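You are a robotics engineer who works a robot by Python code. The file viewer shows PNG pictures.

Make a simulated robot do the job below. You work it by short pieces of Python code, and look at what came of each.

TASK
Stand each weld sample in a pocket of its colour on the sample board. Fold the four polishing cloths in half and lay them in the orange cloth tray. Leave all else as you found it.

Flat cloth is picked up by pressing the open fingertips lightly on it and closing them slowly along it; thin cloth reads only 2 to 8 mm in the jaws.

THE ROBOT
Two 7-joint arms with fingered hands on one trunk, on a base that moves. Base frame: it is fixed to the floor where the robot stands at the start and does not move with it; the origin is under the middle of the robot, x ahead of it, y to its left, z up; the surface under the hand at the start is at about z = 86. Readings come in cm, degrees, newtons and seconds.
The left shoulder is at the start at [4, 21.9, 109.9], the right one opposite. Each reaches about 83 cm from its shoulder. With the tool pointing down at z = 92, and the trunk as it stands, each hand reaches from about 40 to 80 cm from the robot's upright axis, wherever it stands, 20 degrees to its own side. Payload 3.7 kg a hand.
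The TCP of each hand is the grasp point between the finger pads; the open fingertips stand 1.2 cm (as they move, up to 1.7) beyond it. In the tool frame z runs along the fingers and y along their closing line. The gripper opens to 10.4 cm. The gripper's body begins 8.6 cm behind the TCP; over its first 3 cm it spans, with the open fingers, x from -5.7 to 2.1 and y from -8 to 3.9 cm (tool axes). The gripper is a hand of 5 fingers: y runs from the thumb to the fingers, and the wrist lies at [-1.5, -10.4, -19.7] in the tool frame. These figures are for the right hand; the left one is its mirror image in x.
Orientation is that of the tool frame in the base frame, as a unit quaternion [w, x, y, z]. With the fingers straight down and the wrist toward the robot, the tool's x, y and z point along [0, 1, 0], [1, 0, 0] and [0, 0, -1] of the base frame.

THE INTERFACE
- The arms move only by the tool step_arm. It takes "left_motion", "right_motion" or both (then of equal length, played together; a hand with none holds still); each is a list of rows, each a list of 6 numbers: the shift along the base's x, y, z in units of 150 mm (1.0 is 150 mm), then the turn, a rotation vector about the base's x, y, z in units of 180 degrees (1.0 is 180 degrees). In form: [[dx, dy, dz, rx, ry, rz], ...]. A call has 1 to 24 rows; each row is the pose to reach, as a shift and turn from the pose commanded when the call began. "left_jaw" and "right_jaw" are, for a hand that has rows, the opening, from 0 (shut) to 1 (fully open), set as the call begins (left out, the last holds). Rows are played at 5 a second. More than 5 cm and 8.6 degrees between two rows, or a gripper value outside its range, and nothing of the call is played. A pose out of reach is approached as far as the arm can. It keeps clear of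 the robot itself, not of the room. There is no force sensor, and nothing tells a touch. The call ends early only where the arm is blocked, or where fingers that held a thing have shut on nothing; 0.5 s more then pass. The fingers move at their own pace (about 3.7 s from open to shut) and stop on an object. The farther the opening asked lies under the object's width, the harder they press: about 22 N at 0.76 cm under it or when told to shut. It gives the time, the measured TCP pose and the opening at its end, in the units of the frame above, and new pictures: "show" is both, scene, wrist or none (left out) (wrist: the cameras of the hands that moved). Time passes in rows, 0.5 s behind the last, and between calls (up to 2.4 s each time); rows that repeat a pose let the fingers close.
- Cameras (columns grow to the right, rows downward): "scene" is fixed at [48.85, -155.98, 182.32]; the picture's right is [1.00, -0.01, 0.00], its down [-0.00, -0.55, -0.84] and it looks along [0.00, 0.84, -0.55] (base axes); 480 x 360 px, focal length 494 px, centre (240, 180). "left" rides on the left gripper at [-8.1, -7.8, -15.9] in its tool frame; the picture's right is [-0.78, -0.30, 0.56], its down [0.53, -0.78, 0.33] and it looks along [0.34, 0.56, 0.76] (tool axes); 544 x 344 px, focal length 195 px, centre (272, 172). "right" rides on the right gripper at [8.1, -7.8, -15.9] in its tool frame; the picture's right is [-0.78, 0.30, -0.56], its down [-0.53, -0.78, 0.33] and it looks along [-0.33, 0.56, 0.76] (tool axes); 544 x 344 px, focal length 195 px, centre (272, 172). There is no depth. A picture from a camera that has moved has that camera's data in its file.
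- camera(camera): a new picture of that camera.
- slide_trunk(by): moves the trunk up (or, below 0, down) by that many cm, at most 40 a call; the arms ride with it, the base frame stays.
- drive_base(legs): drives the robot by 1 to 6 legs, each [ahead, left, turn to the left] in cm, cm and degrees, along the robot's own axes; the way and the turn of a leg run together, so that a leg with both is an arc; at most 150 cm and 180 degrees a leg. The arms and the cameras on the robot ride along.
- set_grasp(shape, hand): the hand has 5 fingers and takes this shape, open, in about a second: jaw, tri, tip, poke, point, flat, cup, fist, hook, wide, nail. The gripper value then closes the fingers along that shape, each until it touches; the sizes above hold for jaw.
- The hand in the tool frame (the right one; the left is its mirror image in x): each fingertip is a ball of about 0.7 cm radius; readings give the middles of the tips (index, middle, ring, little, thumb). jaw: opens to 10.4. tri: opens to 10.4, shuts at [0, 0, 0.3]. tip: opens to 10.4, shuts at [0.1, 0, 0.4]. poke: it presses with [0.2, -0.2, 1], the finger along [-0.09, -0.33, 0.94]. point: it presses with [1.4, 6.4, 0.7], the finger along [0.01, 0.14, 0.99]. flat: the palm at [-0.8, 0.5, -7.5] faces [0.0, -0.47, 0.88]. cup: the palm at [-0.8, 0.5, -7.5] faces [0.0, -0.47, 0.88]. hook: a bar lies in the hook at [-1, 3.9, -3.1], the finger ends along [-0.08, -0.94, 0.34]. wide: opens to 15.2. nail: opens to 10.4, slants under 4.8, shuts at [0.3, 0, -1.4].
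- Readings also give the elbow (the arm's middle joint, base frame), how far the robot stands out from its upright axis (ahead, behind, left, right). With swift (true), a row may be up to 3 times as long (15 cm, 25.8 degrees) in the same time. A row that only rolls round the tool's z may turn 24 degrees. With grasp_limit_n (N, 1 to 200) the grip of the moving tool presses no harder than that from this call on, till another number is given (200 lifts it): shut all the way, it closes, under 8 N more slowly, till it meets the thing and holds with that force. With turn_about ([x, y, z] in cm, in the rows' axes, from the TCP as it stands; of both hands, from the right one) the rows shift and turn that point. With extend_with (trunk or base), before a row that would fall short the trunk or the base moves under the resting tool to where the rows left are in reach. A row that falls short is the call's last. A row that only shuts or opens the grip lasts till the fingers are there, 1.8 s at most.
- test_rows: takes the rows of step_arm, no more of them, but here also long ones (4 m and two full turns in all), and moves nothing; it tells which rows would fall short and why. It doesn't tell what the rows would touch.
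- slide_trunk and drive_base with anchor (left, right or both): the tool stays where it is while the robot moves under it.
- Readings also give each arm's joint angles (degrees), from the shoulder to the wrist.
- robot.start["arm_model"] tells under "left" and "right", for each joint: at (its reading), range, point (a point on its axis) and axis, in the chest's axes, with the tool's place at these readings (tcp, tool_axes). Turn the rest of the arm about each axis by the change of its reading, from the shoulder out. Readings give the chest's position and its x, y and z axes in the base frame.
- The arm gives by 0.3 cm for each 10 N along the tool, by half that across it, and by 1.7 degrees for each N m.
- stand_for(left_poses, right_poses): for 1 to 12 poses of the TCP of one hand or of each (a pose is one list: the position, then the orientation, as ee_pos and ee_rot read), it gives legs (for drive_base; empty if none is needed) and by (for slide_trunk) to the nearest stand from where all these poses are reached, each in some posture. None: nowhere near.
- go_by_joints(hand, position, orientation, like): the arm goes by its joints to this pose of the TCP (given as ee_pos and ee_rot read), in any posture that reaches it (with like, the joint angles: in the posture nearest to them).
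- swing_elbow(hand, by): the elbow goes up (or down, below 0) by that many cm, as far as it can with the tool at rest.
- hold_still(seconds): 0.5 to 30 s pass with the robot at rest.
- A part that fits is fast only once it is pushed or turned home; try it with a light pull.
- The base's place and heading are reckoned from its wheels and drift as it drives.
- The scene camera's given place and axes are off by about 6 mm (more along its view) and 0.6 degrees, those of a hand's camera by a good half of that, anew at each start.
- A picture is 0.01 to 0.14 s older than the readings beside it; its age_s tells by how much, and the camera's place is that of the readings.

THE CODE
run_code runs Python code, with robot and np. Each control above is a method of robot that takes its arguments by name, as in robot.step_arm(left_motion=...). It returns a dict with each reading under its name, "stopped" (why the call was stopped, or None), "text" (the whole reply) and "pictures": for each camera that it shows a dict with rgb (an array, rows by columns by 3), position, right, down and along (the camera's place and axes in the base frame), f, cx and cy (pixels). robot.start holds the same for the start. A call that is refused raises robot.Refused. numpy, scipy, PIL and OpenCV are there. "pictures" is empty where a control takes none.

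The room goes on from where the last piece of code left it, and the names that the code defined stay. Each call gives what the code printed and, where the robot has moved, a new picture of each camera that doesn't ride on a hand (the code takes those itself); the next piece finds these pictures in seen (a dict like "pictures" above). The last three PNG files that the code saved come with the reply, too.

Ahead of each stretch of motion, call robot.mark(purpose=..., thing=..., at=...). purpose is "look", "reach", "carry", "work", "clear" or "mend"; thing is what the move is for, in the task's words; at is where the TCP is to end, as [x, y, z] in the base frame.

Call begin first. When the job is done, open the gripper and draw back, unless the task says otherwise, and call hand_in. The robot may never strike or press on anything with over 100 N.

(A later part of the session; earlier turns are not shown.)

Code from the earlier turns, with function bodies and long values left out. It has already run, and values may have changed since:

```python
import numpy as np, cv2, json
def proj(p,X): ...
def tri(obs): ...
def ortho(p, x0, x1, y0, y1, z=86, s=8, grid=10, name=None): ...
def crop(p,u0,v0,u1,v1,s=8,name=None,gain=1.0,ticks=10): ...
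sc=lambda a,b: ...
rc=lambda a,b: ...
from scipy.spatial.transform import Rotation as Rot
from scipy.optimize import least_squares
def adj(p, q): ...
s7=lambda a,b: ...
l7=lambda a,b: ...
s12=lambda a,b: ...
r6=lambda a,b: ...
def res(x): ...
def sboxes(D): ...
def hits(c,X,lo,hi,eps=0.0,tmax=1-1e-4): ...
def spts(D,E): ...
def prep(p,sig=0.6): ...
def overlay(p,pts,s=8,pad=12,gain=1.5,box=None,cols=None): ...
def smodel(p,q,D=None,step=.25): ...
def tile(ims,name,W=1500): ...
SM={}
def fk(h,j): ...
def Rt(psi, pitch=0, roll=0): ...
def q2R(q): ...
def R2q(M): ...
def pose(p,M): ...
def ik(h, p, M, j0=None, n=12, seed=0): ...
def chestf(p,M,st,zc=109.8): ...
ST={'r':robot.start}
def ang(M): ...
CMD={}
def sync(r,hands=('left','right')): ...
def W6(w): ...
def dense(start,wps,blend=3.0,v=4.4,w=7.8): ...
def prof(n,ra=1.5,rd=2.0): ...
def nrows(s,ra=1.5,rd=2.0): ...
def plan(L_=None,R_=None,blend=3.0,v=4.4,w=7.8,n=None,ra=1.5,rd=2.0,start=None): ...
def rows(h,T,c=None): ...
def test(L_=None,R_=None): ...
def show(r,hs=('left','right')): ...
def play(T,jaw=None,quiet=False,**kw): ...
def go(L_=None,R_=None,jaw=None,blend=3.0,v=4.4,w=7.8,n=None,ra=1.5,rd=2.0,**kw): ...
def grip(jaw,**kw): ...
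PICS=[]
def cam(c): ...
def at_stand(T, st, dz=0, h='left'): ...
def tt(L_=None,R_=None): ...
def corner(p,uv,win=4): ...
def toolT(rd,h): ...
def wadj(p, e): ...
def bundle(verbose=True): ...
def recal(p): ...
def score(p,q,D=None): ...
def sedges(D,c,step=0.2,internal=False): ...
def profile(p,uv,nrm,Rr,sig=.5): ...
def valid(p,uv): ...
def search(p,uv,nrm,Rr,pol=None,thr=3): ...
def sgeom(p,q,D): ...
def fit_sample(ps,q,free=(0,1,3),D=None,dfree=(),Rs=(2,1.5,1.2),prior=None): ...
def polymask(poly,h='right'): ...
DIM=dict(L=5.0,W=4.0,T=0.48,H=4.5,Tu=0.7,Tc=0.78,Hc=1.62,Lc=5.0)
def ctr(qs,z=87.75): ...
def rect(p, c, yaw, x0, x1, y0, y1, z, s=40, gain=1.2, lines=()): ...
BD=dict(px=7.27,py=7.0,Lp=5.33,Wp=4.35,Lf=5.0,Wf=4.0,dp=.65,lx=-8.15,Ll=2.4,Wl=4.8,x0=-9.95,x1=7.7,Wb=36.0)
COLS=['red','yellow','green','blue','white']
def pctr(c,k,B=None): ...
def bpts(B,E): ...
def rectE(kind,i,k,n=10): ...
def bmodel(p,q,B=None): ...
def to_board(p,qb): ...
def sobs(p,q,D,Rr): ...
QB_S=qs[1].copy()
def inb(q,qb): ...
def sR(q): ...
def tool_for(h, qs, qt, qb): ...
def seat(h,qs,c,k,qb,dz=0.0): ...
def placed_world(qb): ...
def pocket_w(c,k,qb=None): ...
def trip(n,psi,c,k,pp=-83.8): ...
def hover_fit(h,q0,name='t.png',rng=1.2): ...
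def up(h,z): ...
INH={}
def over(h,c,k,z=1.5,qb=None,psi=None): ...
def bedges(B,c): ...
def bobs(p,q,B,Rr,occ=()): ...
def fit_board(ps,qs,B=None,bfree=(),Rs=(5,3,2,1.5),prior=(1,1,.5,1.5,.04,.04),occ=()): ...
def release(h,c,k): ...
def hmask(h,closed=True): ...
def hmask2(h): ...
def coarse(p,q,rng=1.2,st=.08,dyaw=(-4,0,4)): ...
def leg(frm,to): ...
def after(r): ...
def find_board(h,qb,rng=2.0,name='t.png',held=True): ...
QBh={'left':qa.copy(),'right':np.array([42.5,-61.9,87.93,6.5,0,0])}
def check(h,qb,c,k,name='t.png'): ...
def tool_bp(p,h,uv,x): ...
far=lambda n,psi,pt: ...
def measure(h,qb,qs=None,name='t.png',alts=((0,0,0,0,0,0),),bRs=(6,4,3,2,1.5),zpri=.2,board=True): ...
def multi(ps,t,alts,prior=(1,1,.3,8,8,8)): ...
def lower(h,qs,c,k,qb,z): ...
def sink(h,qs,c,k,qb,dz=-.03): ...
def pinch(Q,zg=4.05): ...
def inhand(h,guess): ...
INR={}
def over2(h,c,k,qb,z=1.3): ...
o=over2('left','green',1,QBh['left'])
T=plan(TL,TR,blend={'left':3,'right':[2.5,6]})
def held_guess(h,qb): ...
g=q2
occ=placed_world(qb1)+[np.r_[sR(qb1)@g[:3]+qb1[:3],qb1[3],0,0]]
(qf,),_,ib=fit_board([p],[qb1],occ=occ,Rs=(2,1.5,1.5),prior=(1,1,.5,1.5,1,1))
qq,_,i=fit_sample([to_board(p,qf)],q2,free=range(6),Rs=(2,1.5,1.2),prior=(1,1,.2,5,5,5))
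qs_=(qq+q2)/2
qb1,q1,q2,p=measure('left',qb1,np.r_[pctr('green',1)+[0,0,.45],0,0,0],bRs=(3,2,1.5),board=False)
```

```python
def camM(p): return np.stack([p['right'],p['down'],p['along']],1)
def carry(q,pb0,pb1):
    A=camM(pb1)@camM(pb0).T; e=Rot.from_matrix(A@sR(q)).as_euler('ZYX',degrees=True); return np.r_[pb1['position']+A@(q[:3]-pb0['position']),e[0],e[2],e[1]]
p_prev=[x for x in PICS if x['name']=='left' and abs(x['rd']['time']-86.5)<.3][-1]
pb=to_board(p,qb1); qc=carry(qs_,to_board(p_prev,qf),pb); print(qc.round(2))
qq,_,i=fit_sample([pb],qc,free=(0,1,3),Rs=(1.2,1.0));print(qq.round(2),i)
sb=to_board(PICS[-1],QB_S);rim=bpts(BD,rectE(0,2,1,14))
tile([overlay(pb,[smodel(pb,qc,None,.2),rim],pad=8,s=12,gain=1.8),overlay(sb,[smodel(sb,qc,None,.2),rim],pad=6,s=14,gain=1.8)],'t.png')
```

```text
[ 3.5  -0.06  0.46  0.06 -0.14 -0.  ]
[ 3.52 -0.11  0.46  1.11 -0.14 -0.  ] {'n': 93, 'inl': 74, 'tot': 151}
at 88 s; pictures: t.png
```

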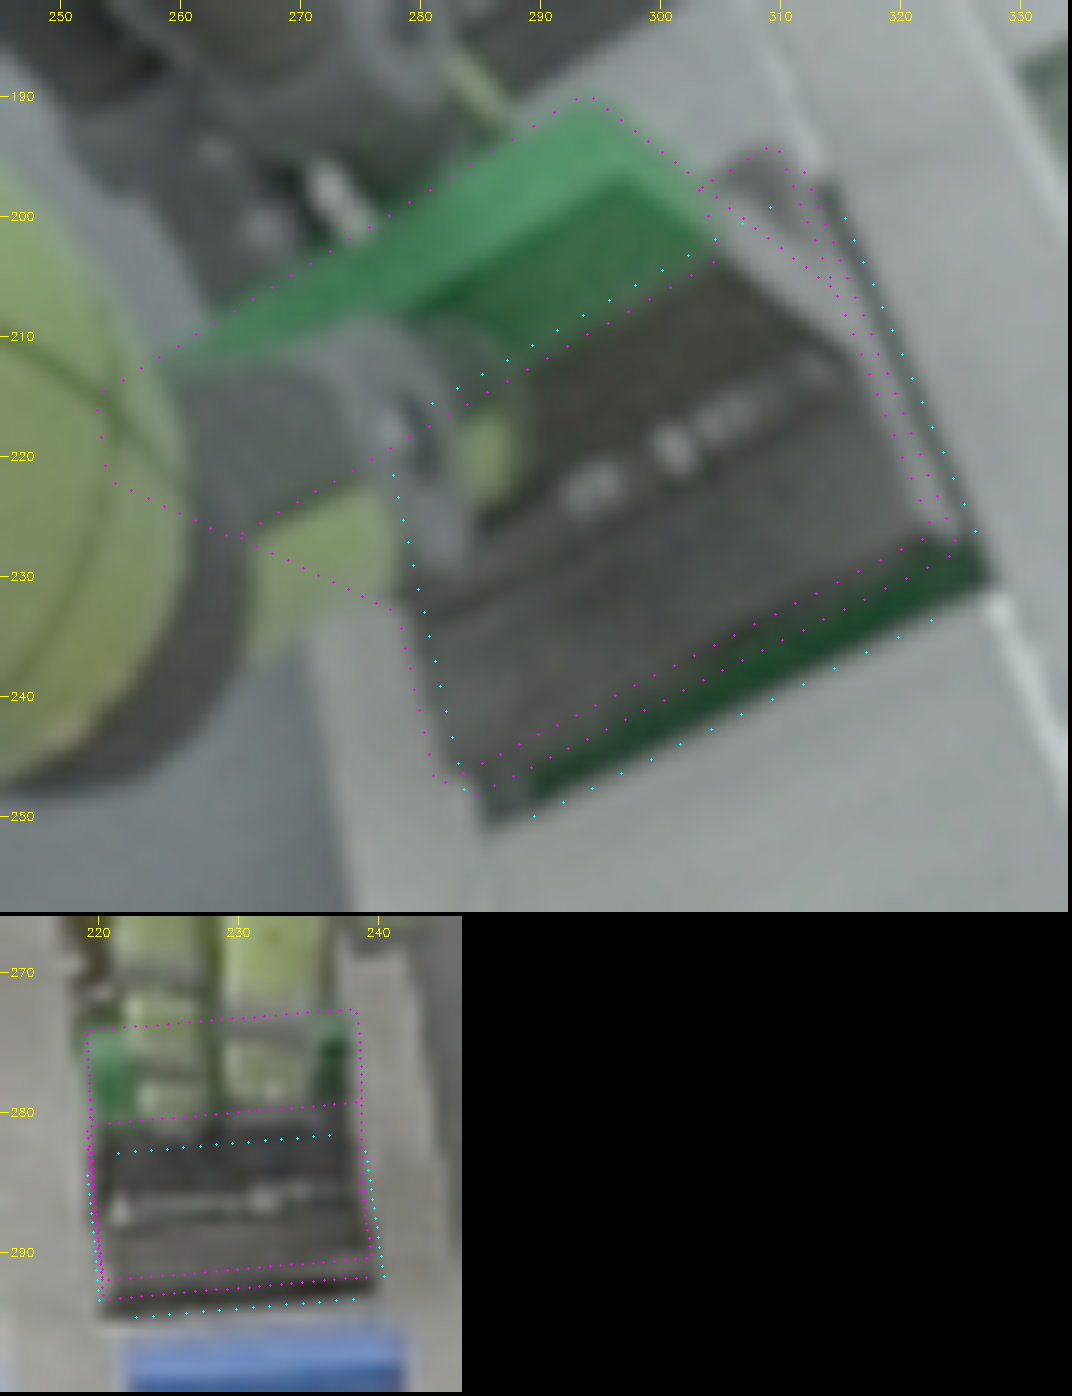

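```python
r=sink('left',[3.5,-.09,.45,.6,0,0],'green',1,qb1)
check('left',qb1,'green',1);
```

```text
left pos [45.37, -61.79, 91.17] ang [-84.4  12.    0.5] cmd [ 45.31 -61.84  91.03 -84.41  11.93   0.44] w 0.0 j [79.5, 17.2, -100.0, 103.2, 35.7, -45.8, 58.6] elb [59.11, -21.81, 114.1]
t 88.7 stopped None chest [14.22, -26.98, 120.0] base [14.08, -26.64, -34.6]
seated at [ 3.5  -0.07 -0.88 -2.62  0.54  3.45] pocket [ 3.61  0.   -0.8 ] {'n': 97, 'inl': 87, 'tot': 152}
at 89 s; pictures: scene, t.png
```

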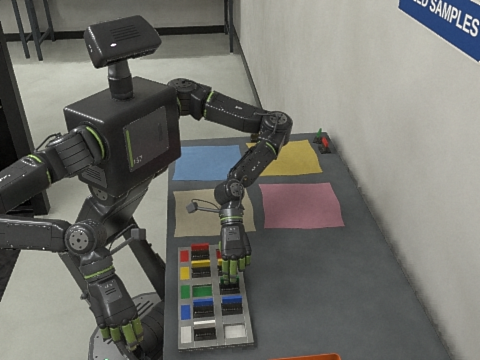

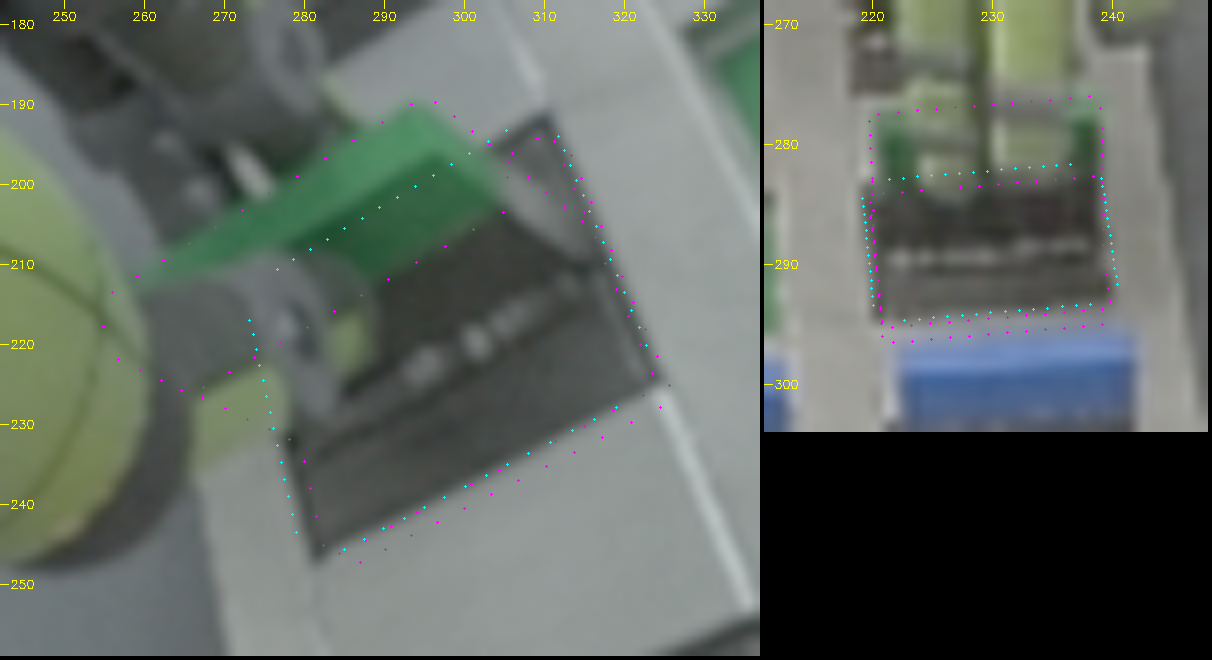

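```python
QBh['left']=qb1.copy()
x,y=SM['red1'][:2]+[-.35,0]
T=plan([up('left',97),[70,-22,97.5,-45,12],[x-4,y-1,96.5,3,15],[x-1,y-.1,94.5,7.5,15]],blend=[2.5,15,4]);s=tt(T['left']);print(len(T['left']),s);assert 'every' in s
release('left','green',1)
robot.mark(purpose='reach',thing='red weld sample',at=[float(x),float(y),90.2])
r=play(T,{'left':.28})
```

```text
23 every row is in reach
left pos [80.17, 14.23, 94.51] ang [ 7.2 15.1 -0.1] cmd [80.2  14.11 94.5   7.5  15.    0.  ] w 2.92 j [94.0, 114.7, -109.0, 96.2, 48.3, -31.1, 49.4] elb [37.31, 19.99, 118.69]
t 96.1 stopped None chest [14.19, -26.56, 120.08] base [14.08, -26.64, -34.6]
at 96 s; pictures: scene
```

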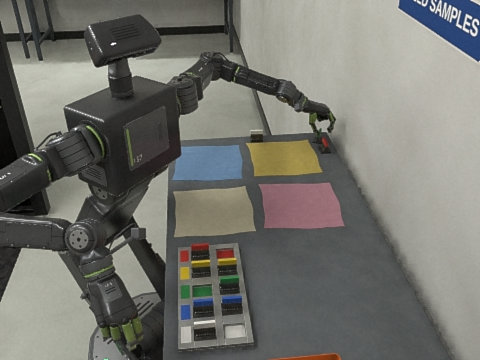

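```python
qL,q2,pL=hover_fit('left',SM['red1'],'t2.png'); qL=(qL+q2)/2
ps=cam('scene'); crop(ps,290,80,370,170,8,'c1.png',1.5)
```

```text
fixed z [81.13 13.92 86.17 96.84] {'n': 110, 'inl': 67, 'tot': 150} free z [80.81 13.75 86.69 96.95] {'n': 111, 'inl': 106, 'tot': 150}
at 96 s; pictures: t2.png, c1.png
```

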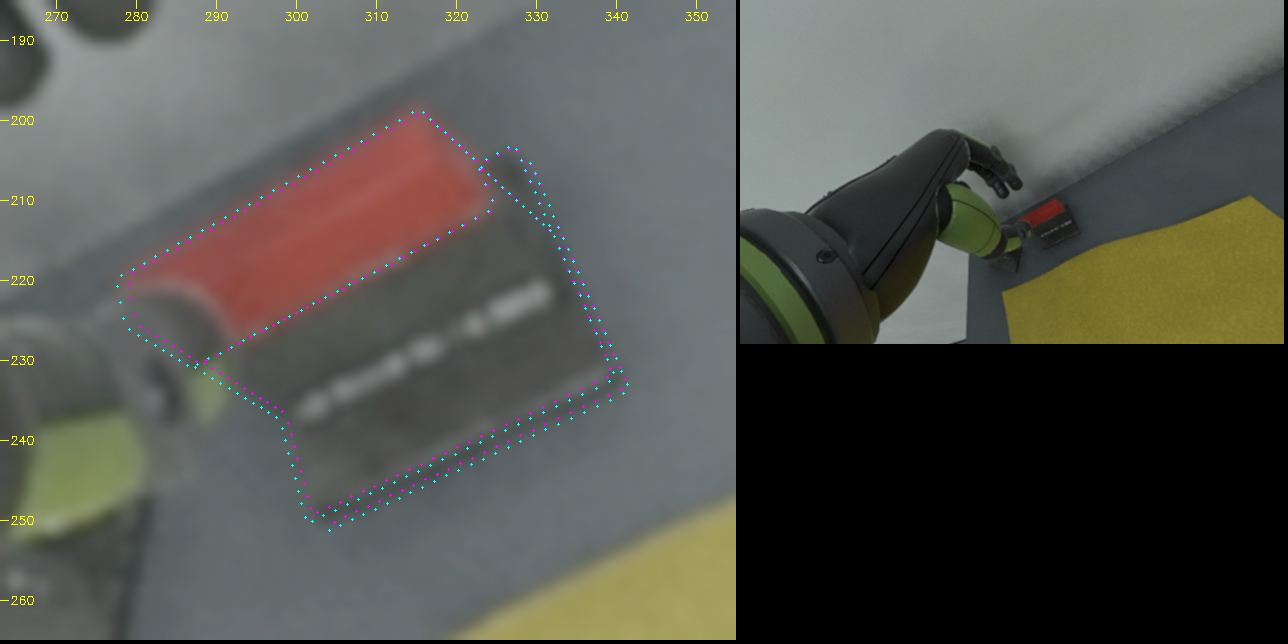

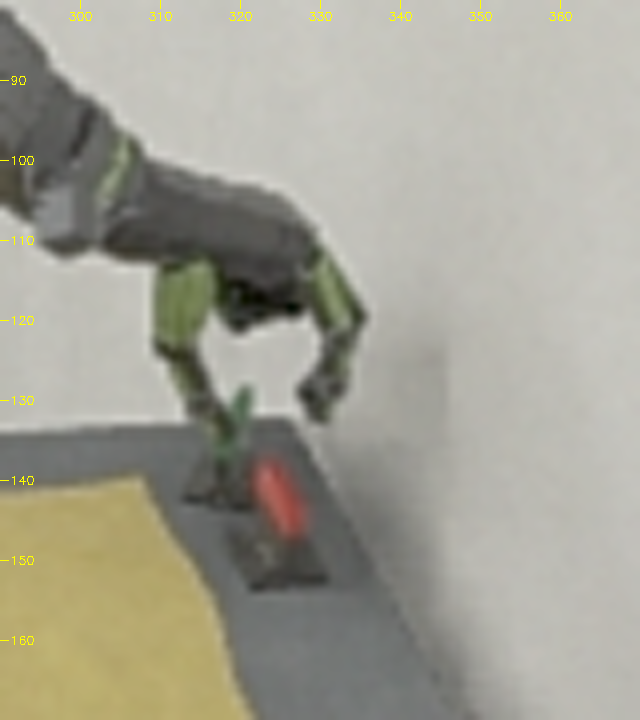

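```python
def pinch1(h,q,relax=0):
    pinch({h:np.array(q,float)})
    p=PICS[-1]; qq,_,i=fit_sample([p],np.r_[q[:4],0,0],free=range(6),Rs=(3,2,1.5,1.2),prior=(1,1,.03,5,3,1))
    tp,M=toolT(ST['r'],h); A=Rot.from_euler('x',-relax,degrees=True).as_matrix(); g=np.array([0,0,.35])
    INH[h]=g+A@(M.T@(qq[:3]-tp)-g); INR[h]=A@M.T@sR(qq); print(INH[h].round(2))
pinch1('left',[80.87,13.78,86.6,96.9],relax=1.5)
o=over2('left','red',1,QBh['left'],1.5);print(o.round(2));c=CMD['left']
T=plan([[c[0]-.5,c[1],96.5,c[3],15],[72,-18,97.5,-42,13],[o[0]+2,o[1]+2,97,o[3],o[4],o[5]],o],blend=[3,15,3]);s=tt(T['left'][:24]);print(len(T['left']),s);assert 'every' in s
robot.mark(purpose='carry',thing='red weld sample',at=[float(o[0]),float(o[1]),91.1])
r=play(T)
```

```text
left pos [80.79, 13.64, 90.63] ang [ 7.1 15.  -0.1] cmd [80.81 13.65 90.65  7.2  15.    0.  ] w 0.47 j [97.6, 111.6, -118.6, 93.0, 39.6, -26.9, 58.7] elb [38.89, 19.51, 117.91]
t 99.4 stopped None chest [14.22, -26.58, 120.08] base [14.08, -26.64, -34.6]
left gripped [80.88 13.69 86.59 96.02 -2.23  0.46] {'n': 85, 'inl': 73, 'tot': 151} in hand [ 0.04 -0.96  3.92] tips [[-0.89, 0.97, 0.34], [0.88, 0.96, 0.4], [-0.01, -0.79, 0.31]] gap 1.76
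[ 0.04 -0.86  3.95]
[ 43.58 -47.84  93.16 -82.56  11.26   0.4 ]
20 every row is in reach
left pos [43.56, -47.79, 93.19] ang [-82.6  11.5   0.5] cmd [ 43.58 -47.84  93.16 -82.56  11.26   0.4 ] w 0.43 j [78.9, 37.9, -101.2, 133.8, 27.2, -56.5, 66.0] elb [61.2, -10.7, 114.61]
t 104.4 stopped None chest [14.21, -26.87, 119.91] base [14.08, -26.64, -34.6]
at 104 s; pictures: scene, g.png
```

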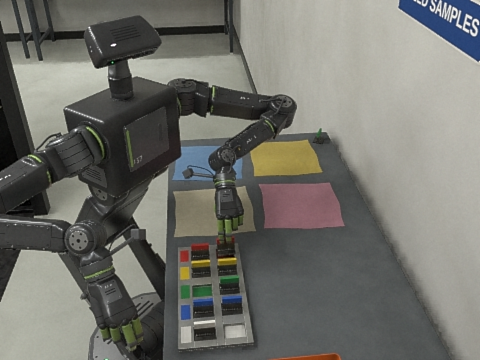

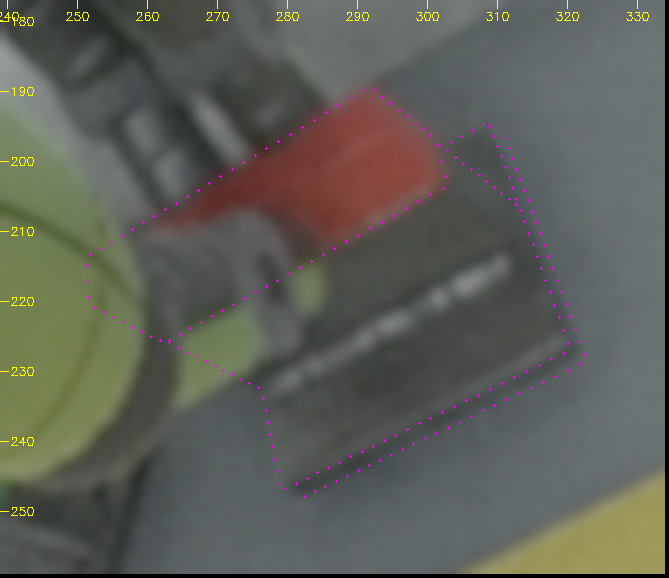

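```python
qb1,q1,q2,p=measure('left',QBh['left'],zpri=.1);print(pctr('red',1))
```

```text
guess [ 3.64 14.15  1.44  0.04  0.34  0.18]
board [ 41.61 -62.21  87.84   6.44  -0.61  -0.3 ] {'n': 355, 'inl': 330, 'tot': 665, 'rms': 0.24}
hand cam
   84 [ 3.85 13.99  1.17  3.58 -0.74 -0.13]
   84 [ 3.85 13.98  1.17  3.63 -0.75 -0.13]
   68 [ 3.03 13.97  1.24  0.15 -1.3   5.72]
both
   174 [ 3.86 13.92  1.02  2.85  0.03  0.06]
   173 [ 3.87 13.92  1.02  2.9   0.03  0.04]
   173 [ 3.86 13.92  1.02  2.81  0.06  0.05]
[ 3.60690776 14.          0.        ]
at 104 s; pictures: t.png
```

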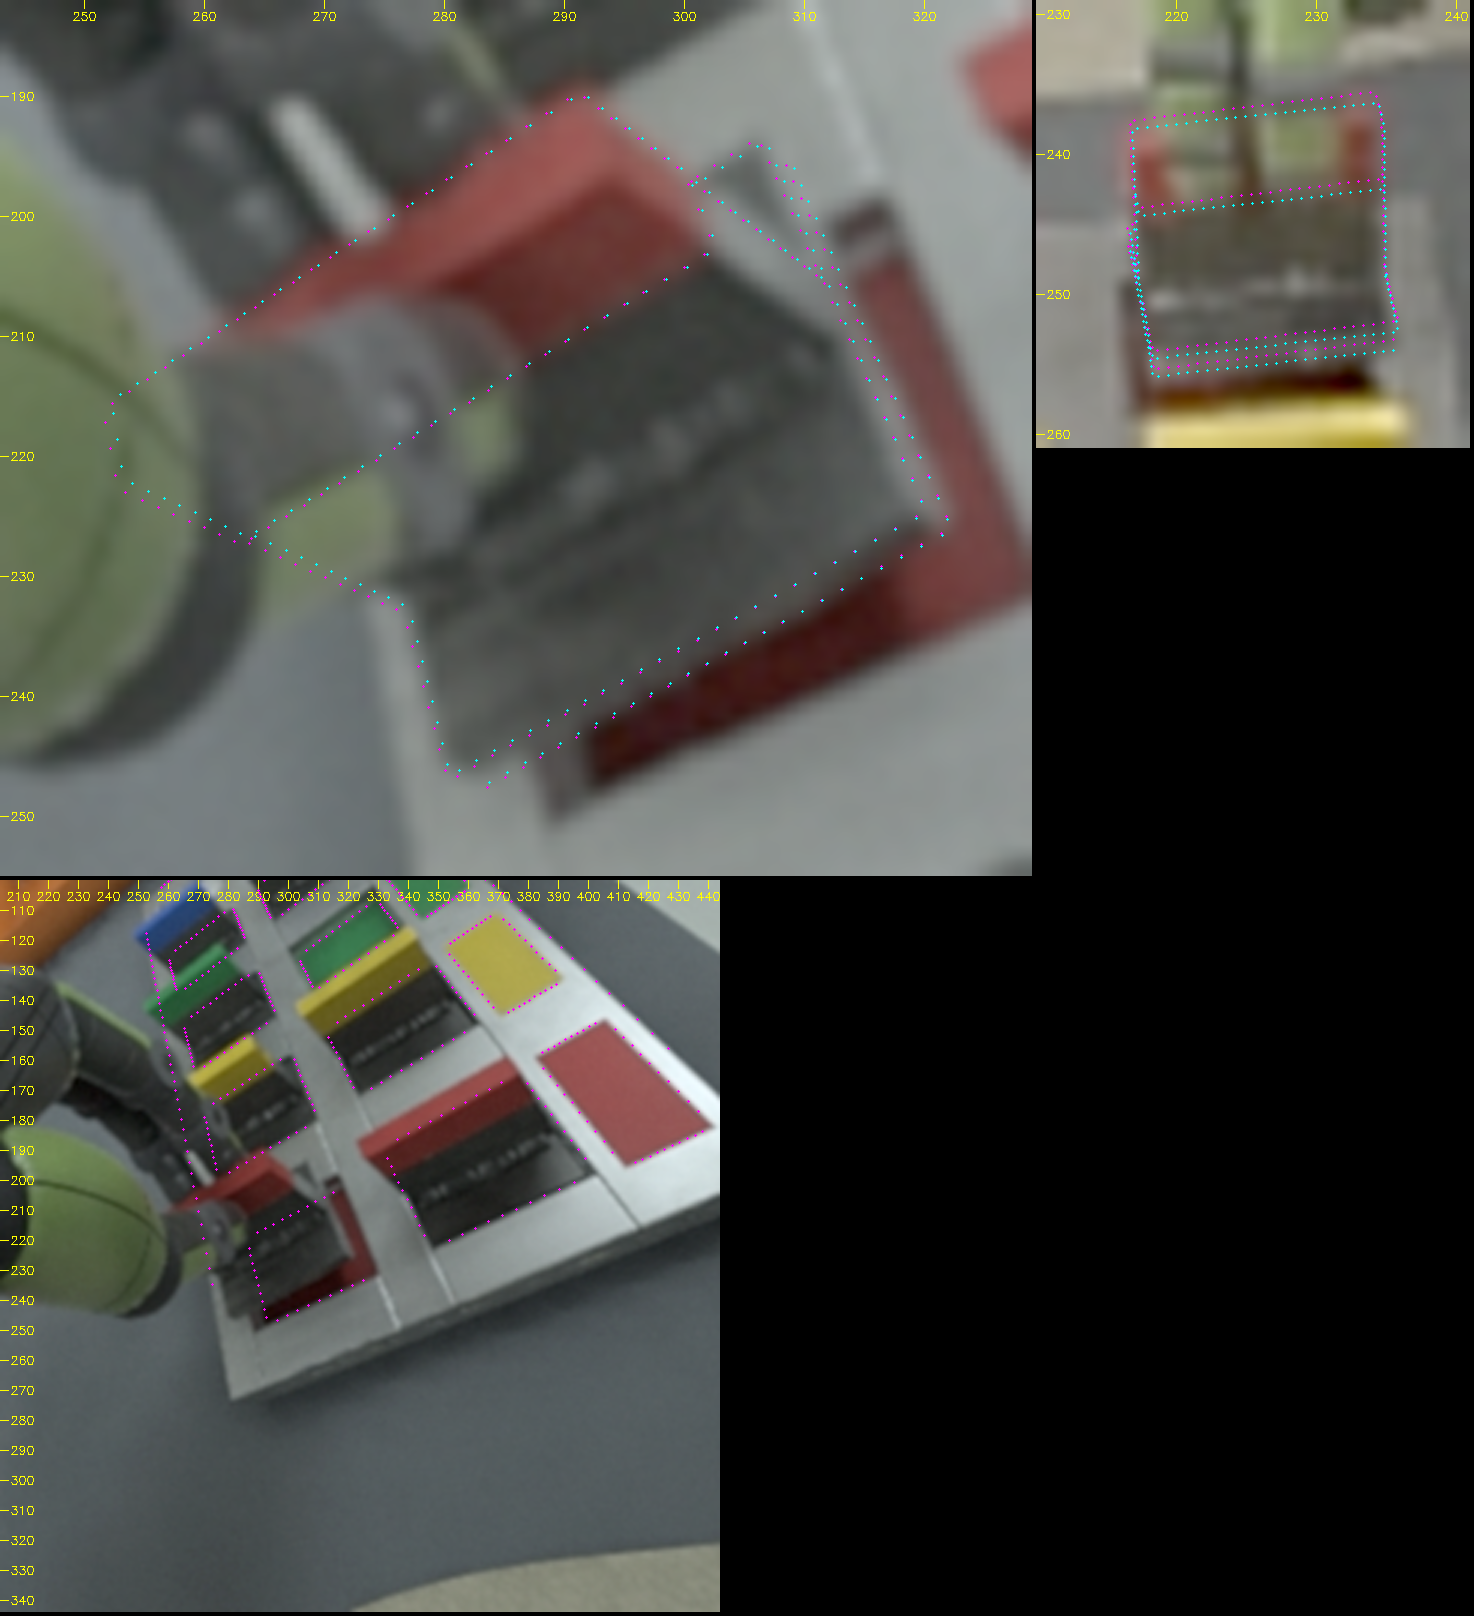

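```python
def step2(h,qs,c,k,qb,p0,z=.45):
    pb0=to_board(p0,qb); lower(h,np.array(qs,float),c,k,qb,z)
    p=cam(h);p['mask']=hmask2(h); t=np.r_[pctr(c,k)+[0,0,z],0,0,0]
    (qb1,),_,ib=fit_board([p],[qb],occ=placed_world(qb)+[np.r_[sR(qb)@t[:3]+qb[:3],qb[3],0,0]],Rs=(3,2,1.5)); p['mask']=hmask(h); pb=to_board(p,qb1)
    qc=carry(np.array(qs,float),pb0,pb); qq,_,i=fit_sample([pb],qc,free=(0,1,3),Rs=(1.2,1.0)); print(qb1.round(2),ib,'\ncarried',qc.round(2),'refit',qq.round(2),i,'pocket',t[:2].round(2))
    sb=to_board(cam('scene'),QB_S);rim=bpts(BD,rectE(0,COLS.index(c),k,14))
    tile([overlay(pb,[smodel(pb,qc,None,.2),rim],pad=6,s=11,gain=1.8),overlay(sb,[smodel(sb,qc,None,.2),rim],pad=6,s=14,gain=1.8)],'t.png'); return qb1,qc,qq
qb1,qc,qq=step2('left',[3.86,13.94,1.07,3.0,-.3,0],'red',1,qb1,p)
```

```text
left pos [43.4, -47.75, 92.57] ang [-85.3  10.8   0.6] cmd [ 43.34 -47.83  92.54 -85.56  10.95   0.42] w 0.43 j [79.2, 38.0, -102.2, 132.7, 28.6, -53.6, 63.1] elb [61.21, -10.58, 114.71]
t 105.3 stopped None chest [14.21, -26.87, 119.91] base [14.08, -26.64, -34.6]
[ 41.62 -62.22  87.82   6.45  -0.67  -0.28] {'n': 329, 'inl': 306, 'tot': 665, 'rms': 0.24} 
carried [ 3.71 14.07  0.48  0.28  0.44 -0.15] refit [ 3.72 14.02  0.48  0.05  0.44 -0.15] {'n': 95, 'inl': 75, 'tot': 151} pocket [ 3.61 14.  ]
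at 105 s; pictures: scene, t.png
```

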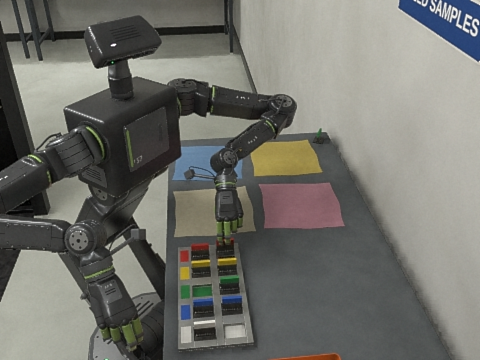

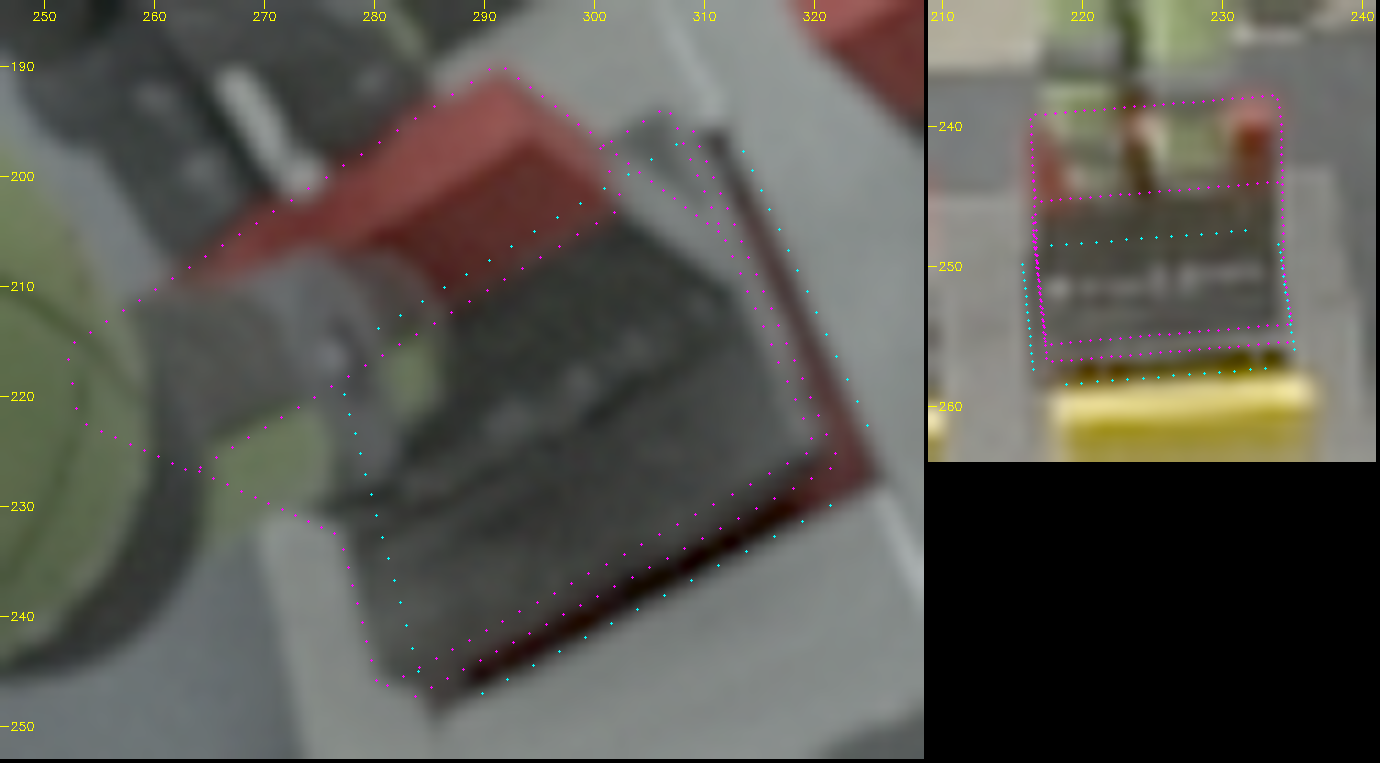

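```python
r=sink('left',(qc+qq)/2,'red',1,qb1,dz=0)
check('left',qb1,'red',1);
```

```text
left pos [43.27, -47.72, 91.79] ang [-85.9  11.6   0.6] cmd [ 43.24 -47.88  91.25 -85.72  11.17   0.35] w 0.43 j [77.4, 38.2, -102.4, 132.0, 26.2, -52.4, 62.8] elb [61.11, -10.39, 113.9]
t 106.7 stopped None chest [14.16, -26.66, 119.92] base [14.08, -26.63, -34.6]
seated at [ 3.8  14.12 -0.97  0.73  8.15 -2.32] pocket [ 3.61 14.   -0.8 ] {'n': 75, 'inl': 63, 'tot': 150}
at 107 s; pictures: scene, t.png
```

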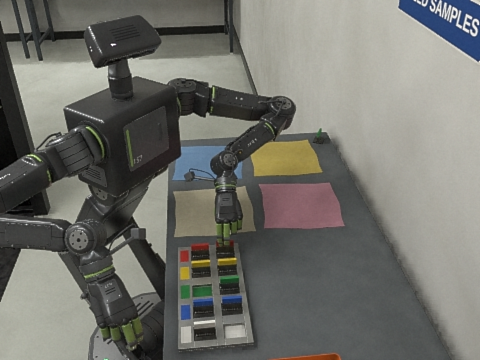

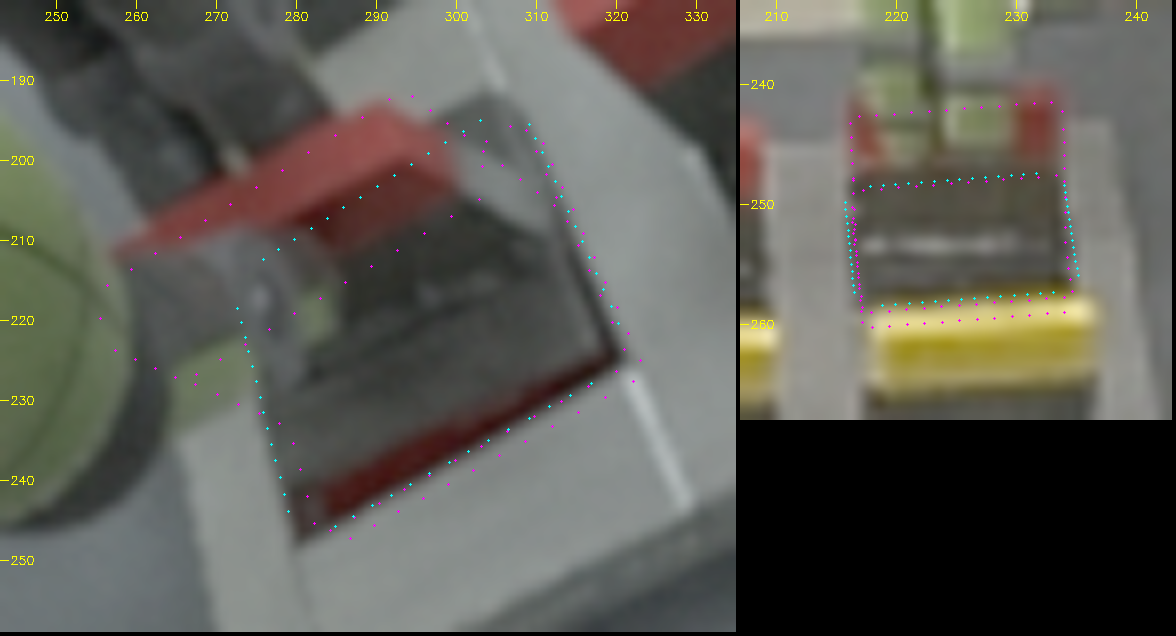

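```python
p=cam('left');p['mask']=hmask2('left');t=np.r_[pctr('red',1)+[0,-.2,-.3],0,0,0]
(qb1,),_,ib=fit_board([p],[qb1],occ=placed_world(qb1)+[np.r_[sR(qb1)@t[:3]+qb1[:3],qb1[3],0,0]],Rs=(3,2,1.5));print(qb1.round(2),ib)
p['mask']=hmask('left');pb=to_board(p,qb1);sb=to_board(cam('scene'),QB_S)
qq=multi([pb],t,[[dx,dy,0,0,rx,0] for dx in(0,.15) for dy in(0,-.2) for rx in(-5,-9)],(1,1,.06,8,8,8))
rim=bpts(BD,rectE(0,0,1,14))
tile([overlay(pb,[smodel(pb,qq,None,.2),rim],pad=8,s=12,gain=1.8),overlay(sb,[smodel(sb,qq,None,.2),rim],pad=8,s=14,gain=1.8)],'t.png')
```

```text
[ 41.62 -62.23  87.81   6.45  -0.69  -0.25] {'n': 341, 'inl': 320, 'tot': 665, 'rms': 0.24}
   75 [ 3.16 14.53  0.85 -1.84 -5.73  3.36]
   75 [ 3.16 14.53  0.85 -1.84 -5.9   3.27]
   74 [ 3.16 14.53  0.85 -1.83 -5.82  3.3 ]
at 107 s; pictures: t.png
```

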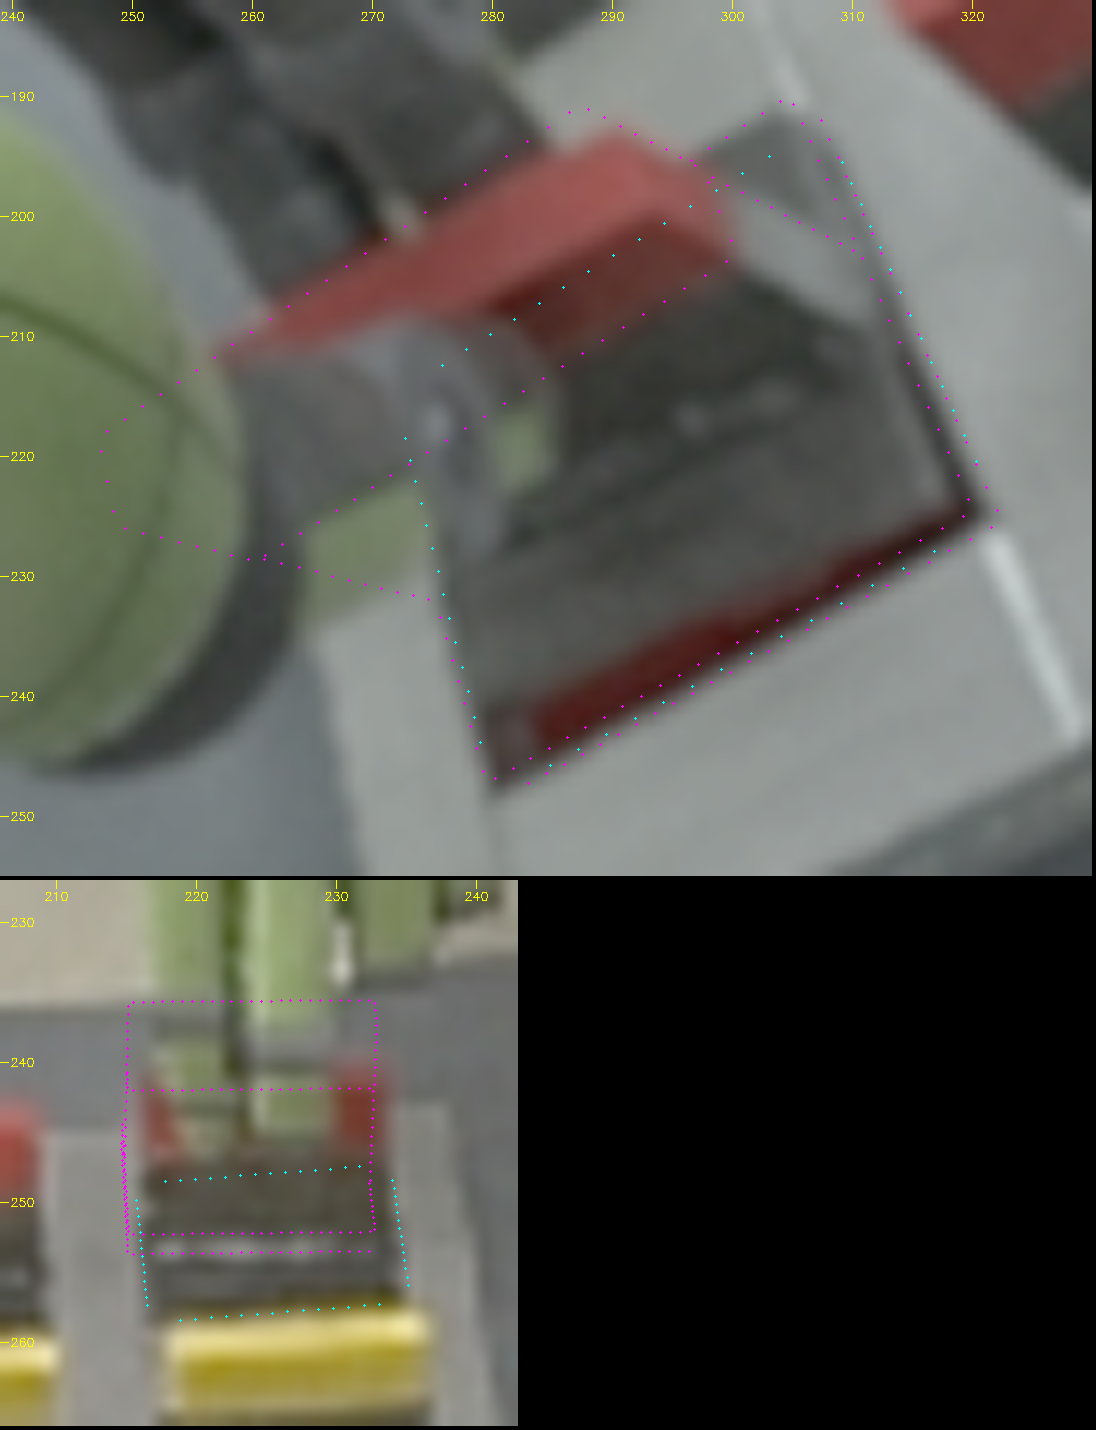

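```python
def pnp(pb,obs,q0,zs=.1):
    D=DIM;P_={'ft--':[-2.5,-2,D['T']],'ft-+':[-2.5,2,D['T']],'ft++':[2.5,2,D['T']],'ft+-':[2.5,-2,D['T']],'fb-+':[-2.5,2,0],'fb++':[2.5,2,0],'ct--':[-2.5,-.39,4.5],'ct+-':[2.5,-.39,4.5],'ct-+':[-2.5,.39,4.5],'cb-+':[-2.5,.39,2.88],'cb++':[2.5,.39,2.88]}
    X=np.array([P_[k] for k in obs]);U=np.array(list(obs.values()))
    f=least_squares(lambda q:np.r_[(proj(pb,X@sR(q).T+q[:3])-U).ravel()/.5,(q[2]-q0[2])/zs,q[3:]/10],q0); return f.x,f.fun[:-4].round(1)
qq,e=pnp(pb,{'ft--':(303.8,191.2),'ft-+':(316.3,222.5),'fb-+':(318,224),'ft++':(279,240.5),'ct--':(290,192.7),'cb-+':(300.5,203.5),'ct-+':(293.5,200)},t);print(qq.round(2),e)
print((np.array([[a,b,0] for a in(-2.5,2.5) for b in(-2,2)])@sR(qq).T+qq[:3]-pctr('red',1)).round(2))
tile([overlay(pb,[smodel(pb,qq,None,.2),rim],pad=8,s=10,gain=1.8),overlay(sb,[smodel(sb,qq,None,.2),rim],pad=8,s=14,gain=1.8)],'t.png')
```

```text
[ 3.84 13.25 -0.48 -4.48 -9.3  -0.42] [-0.3 -2.   0.8  0.9  1.  -0.6 -1.9  1.   0.5 -0.1  0.7  0.7 -1.4 -0.3]
[[-2.41 -2.52 -0.17]
 [-2.1   1.41 -0.82]
 [ 2.57 -2.91 -0.13]
 [ 2.88  1.02 -0.78]]
at 107 s; pictures: t.png
```

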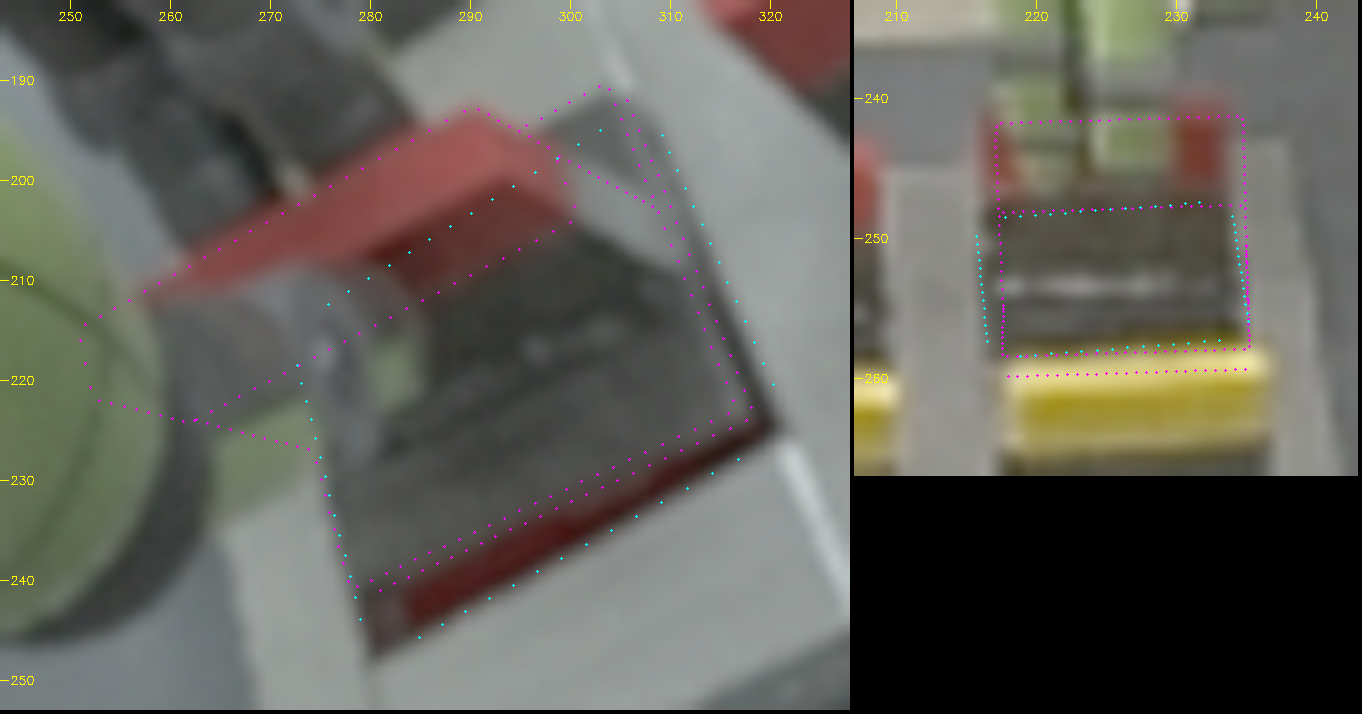

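```python
robot.mark(purpose='mend',thing='red weld sample',at=[43.25,-47.7,93.1])
c=CMD['left'].copy(); r=go(L_=[[c[0],c[1],92.3,c[3],c[4],c[5]],[c[0],c[1]+.15,93.1,c[3],c[4]-3,c[5]]],v=1.5,blend=.4)
```

```text
left pos [43.17, -47.66, 93.13] ang [-85.7   8.3   0.3] cmd [ 43.24 -47.73  93.1  -85.72   8.17   0.35] w 0.4 j [82.4, 36.8, -102.6, 132.3, 34.2, -54.0, 62.1] elb [61.39, -11.4, 116.0]
t 107.6 stopped None chest [14.21, -26.88, 119.9] base [14.08, -26.65, -34.6]
at 108 s; pictures: scene
```

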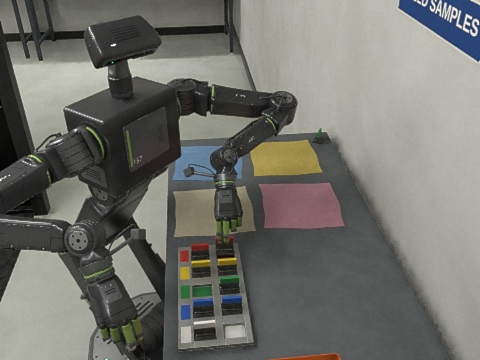

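```python
g=held_guess('left',qb1);print(g.round(2))
g[2]-=.35
qb1,q1,q2,p=measure('left',qb1,g,alts=[(.1,0,0,0,0,0),(.1,-.3,0,0,-5,0),(.1,-.55,0,-2,-9,0)],bRs=(3,2,1.5),zpri=.06,board=False)
```

```text
[ 3.25 14.57  1.45 -3.1   3.66  0.48]
board [ 41.66 -62.22  87.78   6.46  -0.71  -0.24] {'n': 348, 'inl': 320, 'tot': 665, 'rms': 0.24}
hand cam
   86 [ 3.48 14.04  1.2  -3.4  -2.    0.71]
   75 [ 3.21 14.12  1.36 -1.91 -2.41 -3.62]
   70 [ 3.12 14.03  1.13 -5.46 -2.19  5.79]
both
   177 [ 3.51 13.99  1.09 -3.33 -1.75  0.34]
   177 [ 3.51 14.    1.09 -3.33 -1.74  0.34]
   175 [ 3.51 13.99  1.08 -3.34 -1.66  0.37]
at 108 s; pictures: t.png
```

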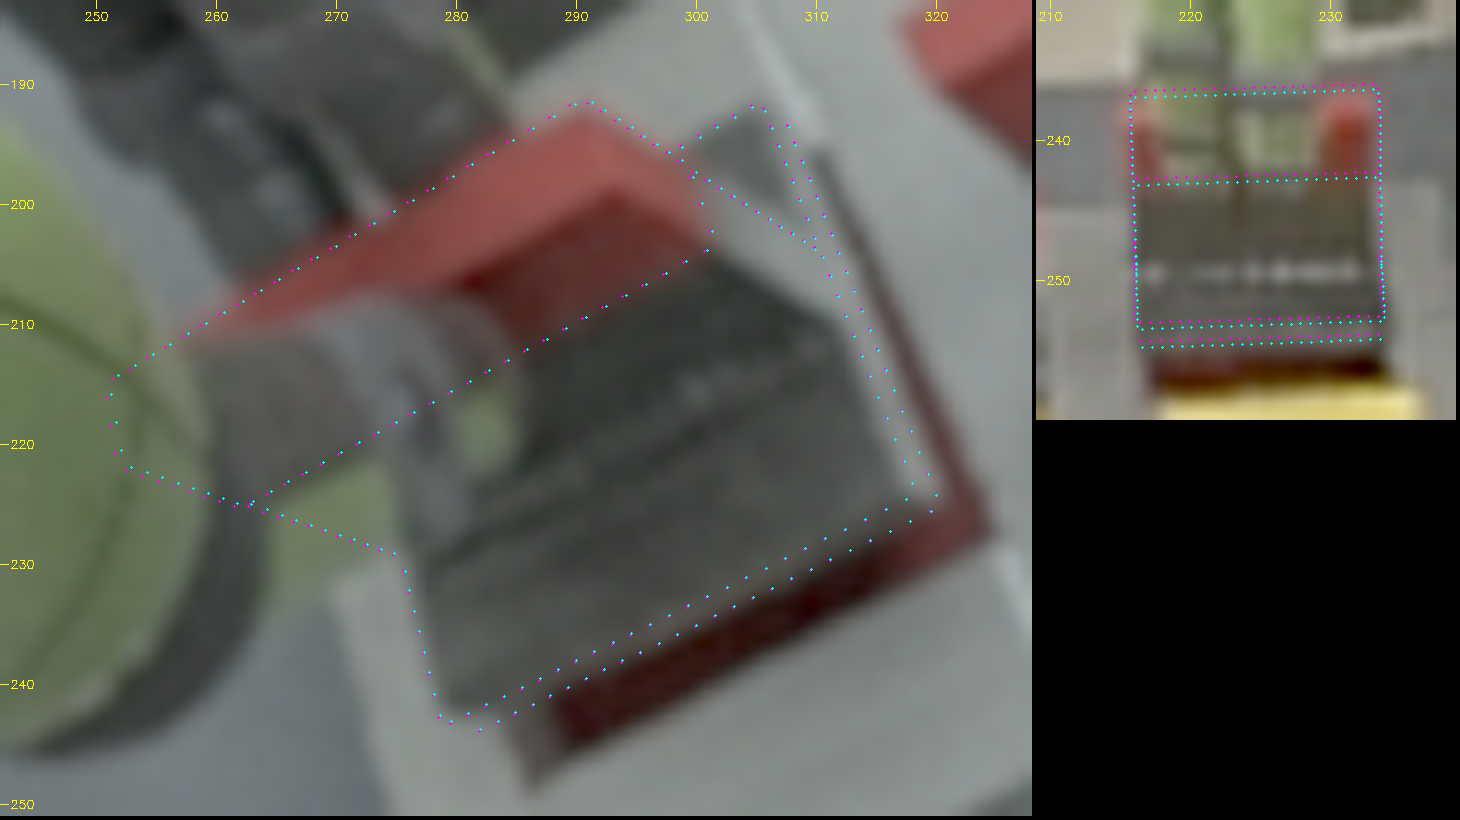

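```python
BIAS=np.array([0,-.07,0,0,0,0])
qb1,qc,qq=step2('left',np.array([3.5,14.0,1.1,-3.3,-1.8,.4])+BIAS,'red',1,qb1,p,z=.35)
```

```text
left pos [43.31, -47.82, 92.37] ang [-82.6   6.6   0.7] cmd [ 43.32 -47.82  92.36 -82.46   6.39   0.75] w 0.36 j [81.5, 34.7, -102.4, 131.5, 33.7, -58.3, 64.8] elb [61.3, -12.6, 115.6]
t 108.5 stopped None chest [14.23, -26.87, 119.91] base [14.08, -26.64, -34.6]
[ 41.63 -62.23  87.76   6.42  -0.72  -0.22] {'n': 353, 'inl': 324, 'tot': 667, 'rms': 0.24} 
carried [ 3.69 13.93  0.37 -0.04 -0.04 -0.07] refit [ 3.69 13.93  0.37 -0.08 -0.04 -0.07] {'n': 98, 'inl': 84, 'tot': 152} pocket [ 3.61 14.  ]
at 109 s; pictures: scene, t.png
```

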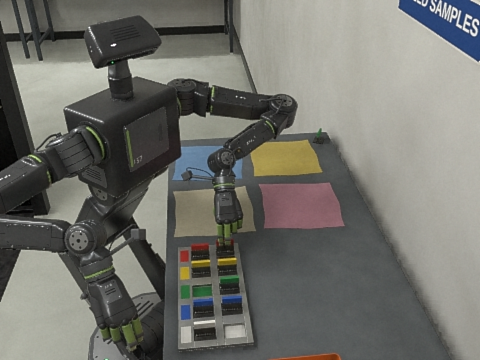

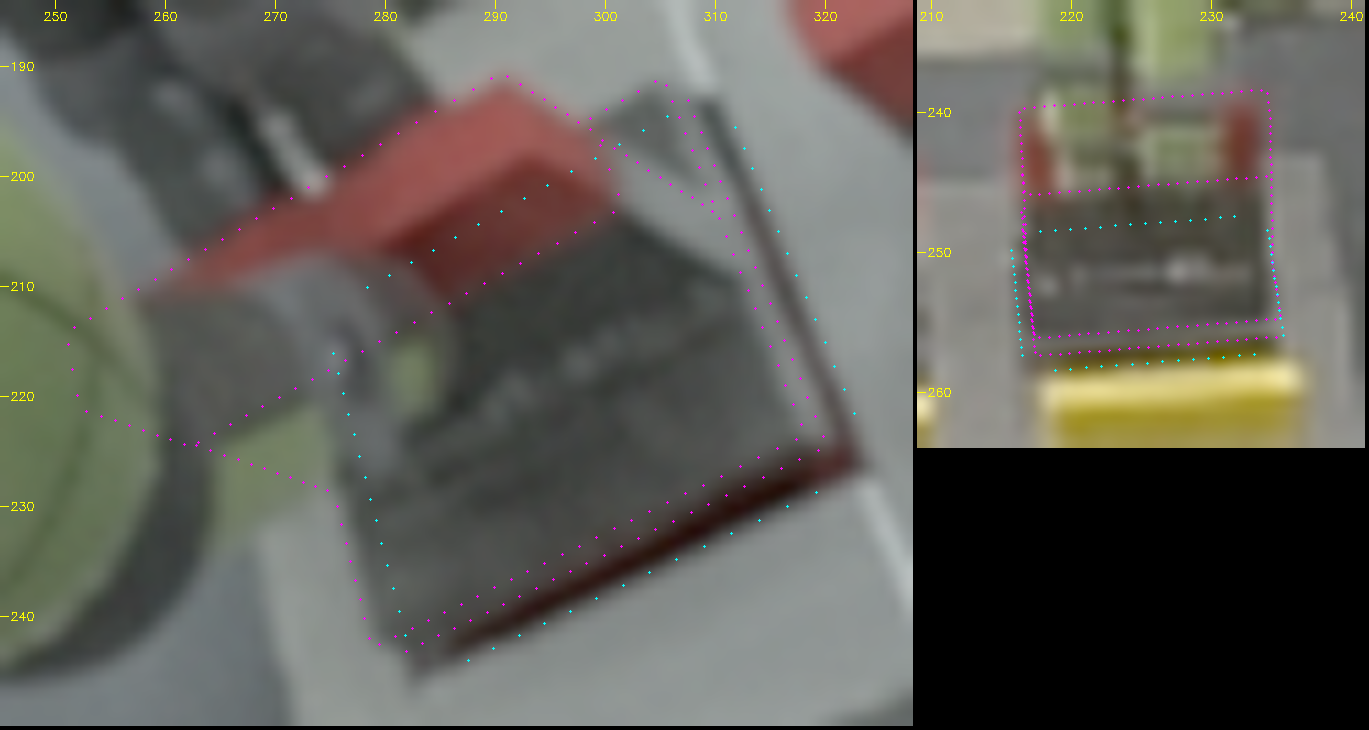

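```python
r=sink('left',qq+[0,-.05,0,0,0,0],'red',1,qb1,dz=0)
check('left',qb1,'red',1);
```

```text
left pos [43.24, -47.66, 91.35] ang [-82.6   6.6   0.8] cmd [ 43.23 -47.72  91.19 -82.38   6.37   0.72] w 0.36 j [79.8, 34.7, -102.9, 131.1, 31.5, -58.0, 65.0] elb [61.22, -12.39, 114.71]
t 109.8 stopped None chest [14.21, -26.84, 119.91] base [14.08, -26.64, -34.6]
seated at [ 3.71 14.   -0.87 -0.2   0.4  -0.18] pocket [ 3.61 14.   -0.8 ] {'n': 97, 'inl': 85, 'tot': 152}
at 110 s; pictures: scene, t.png
```

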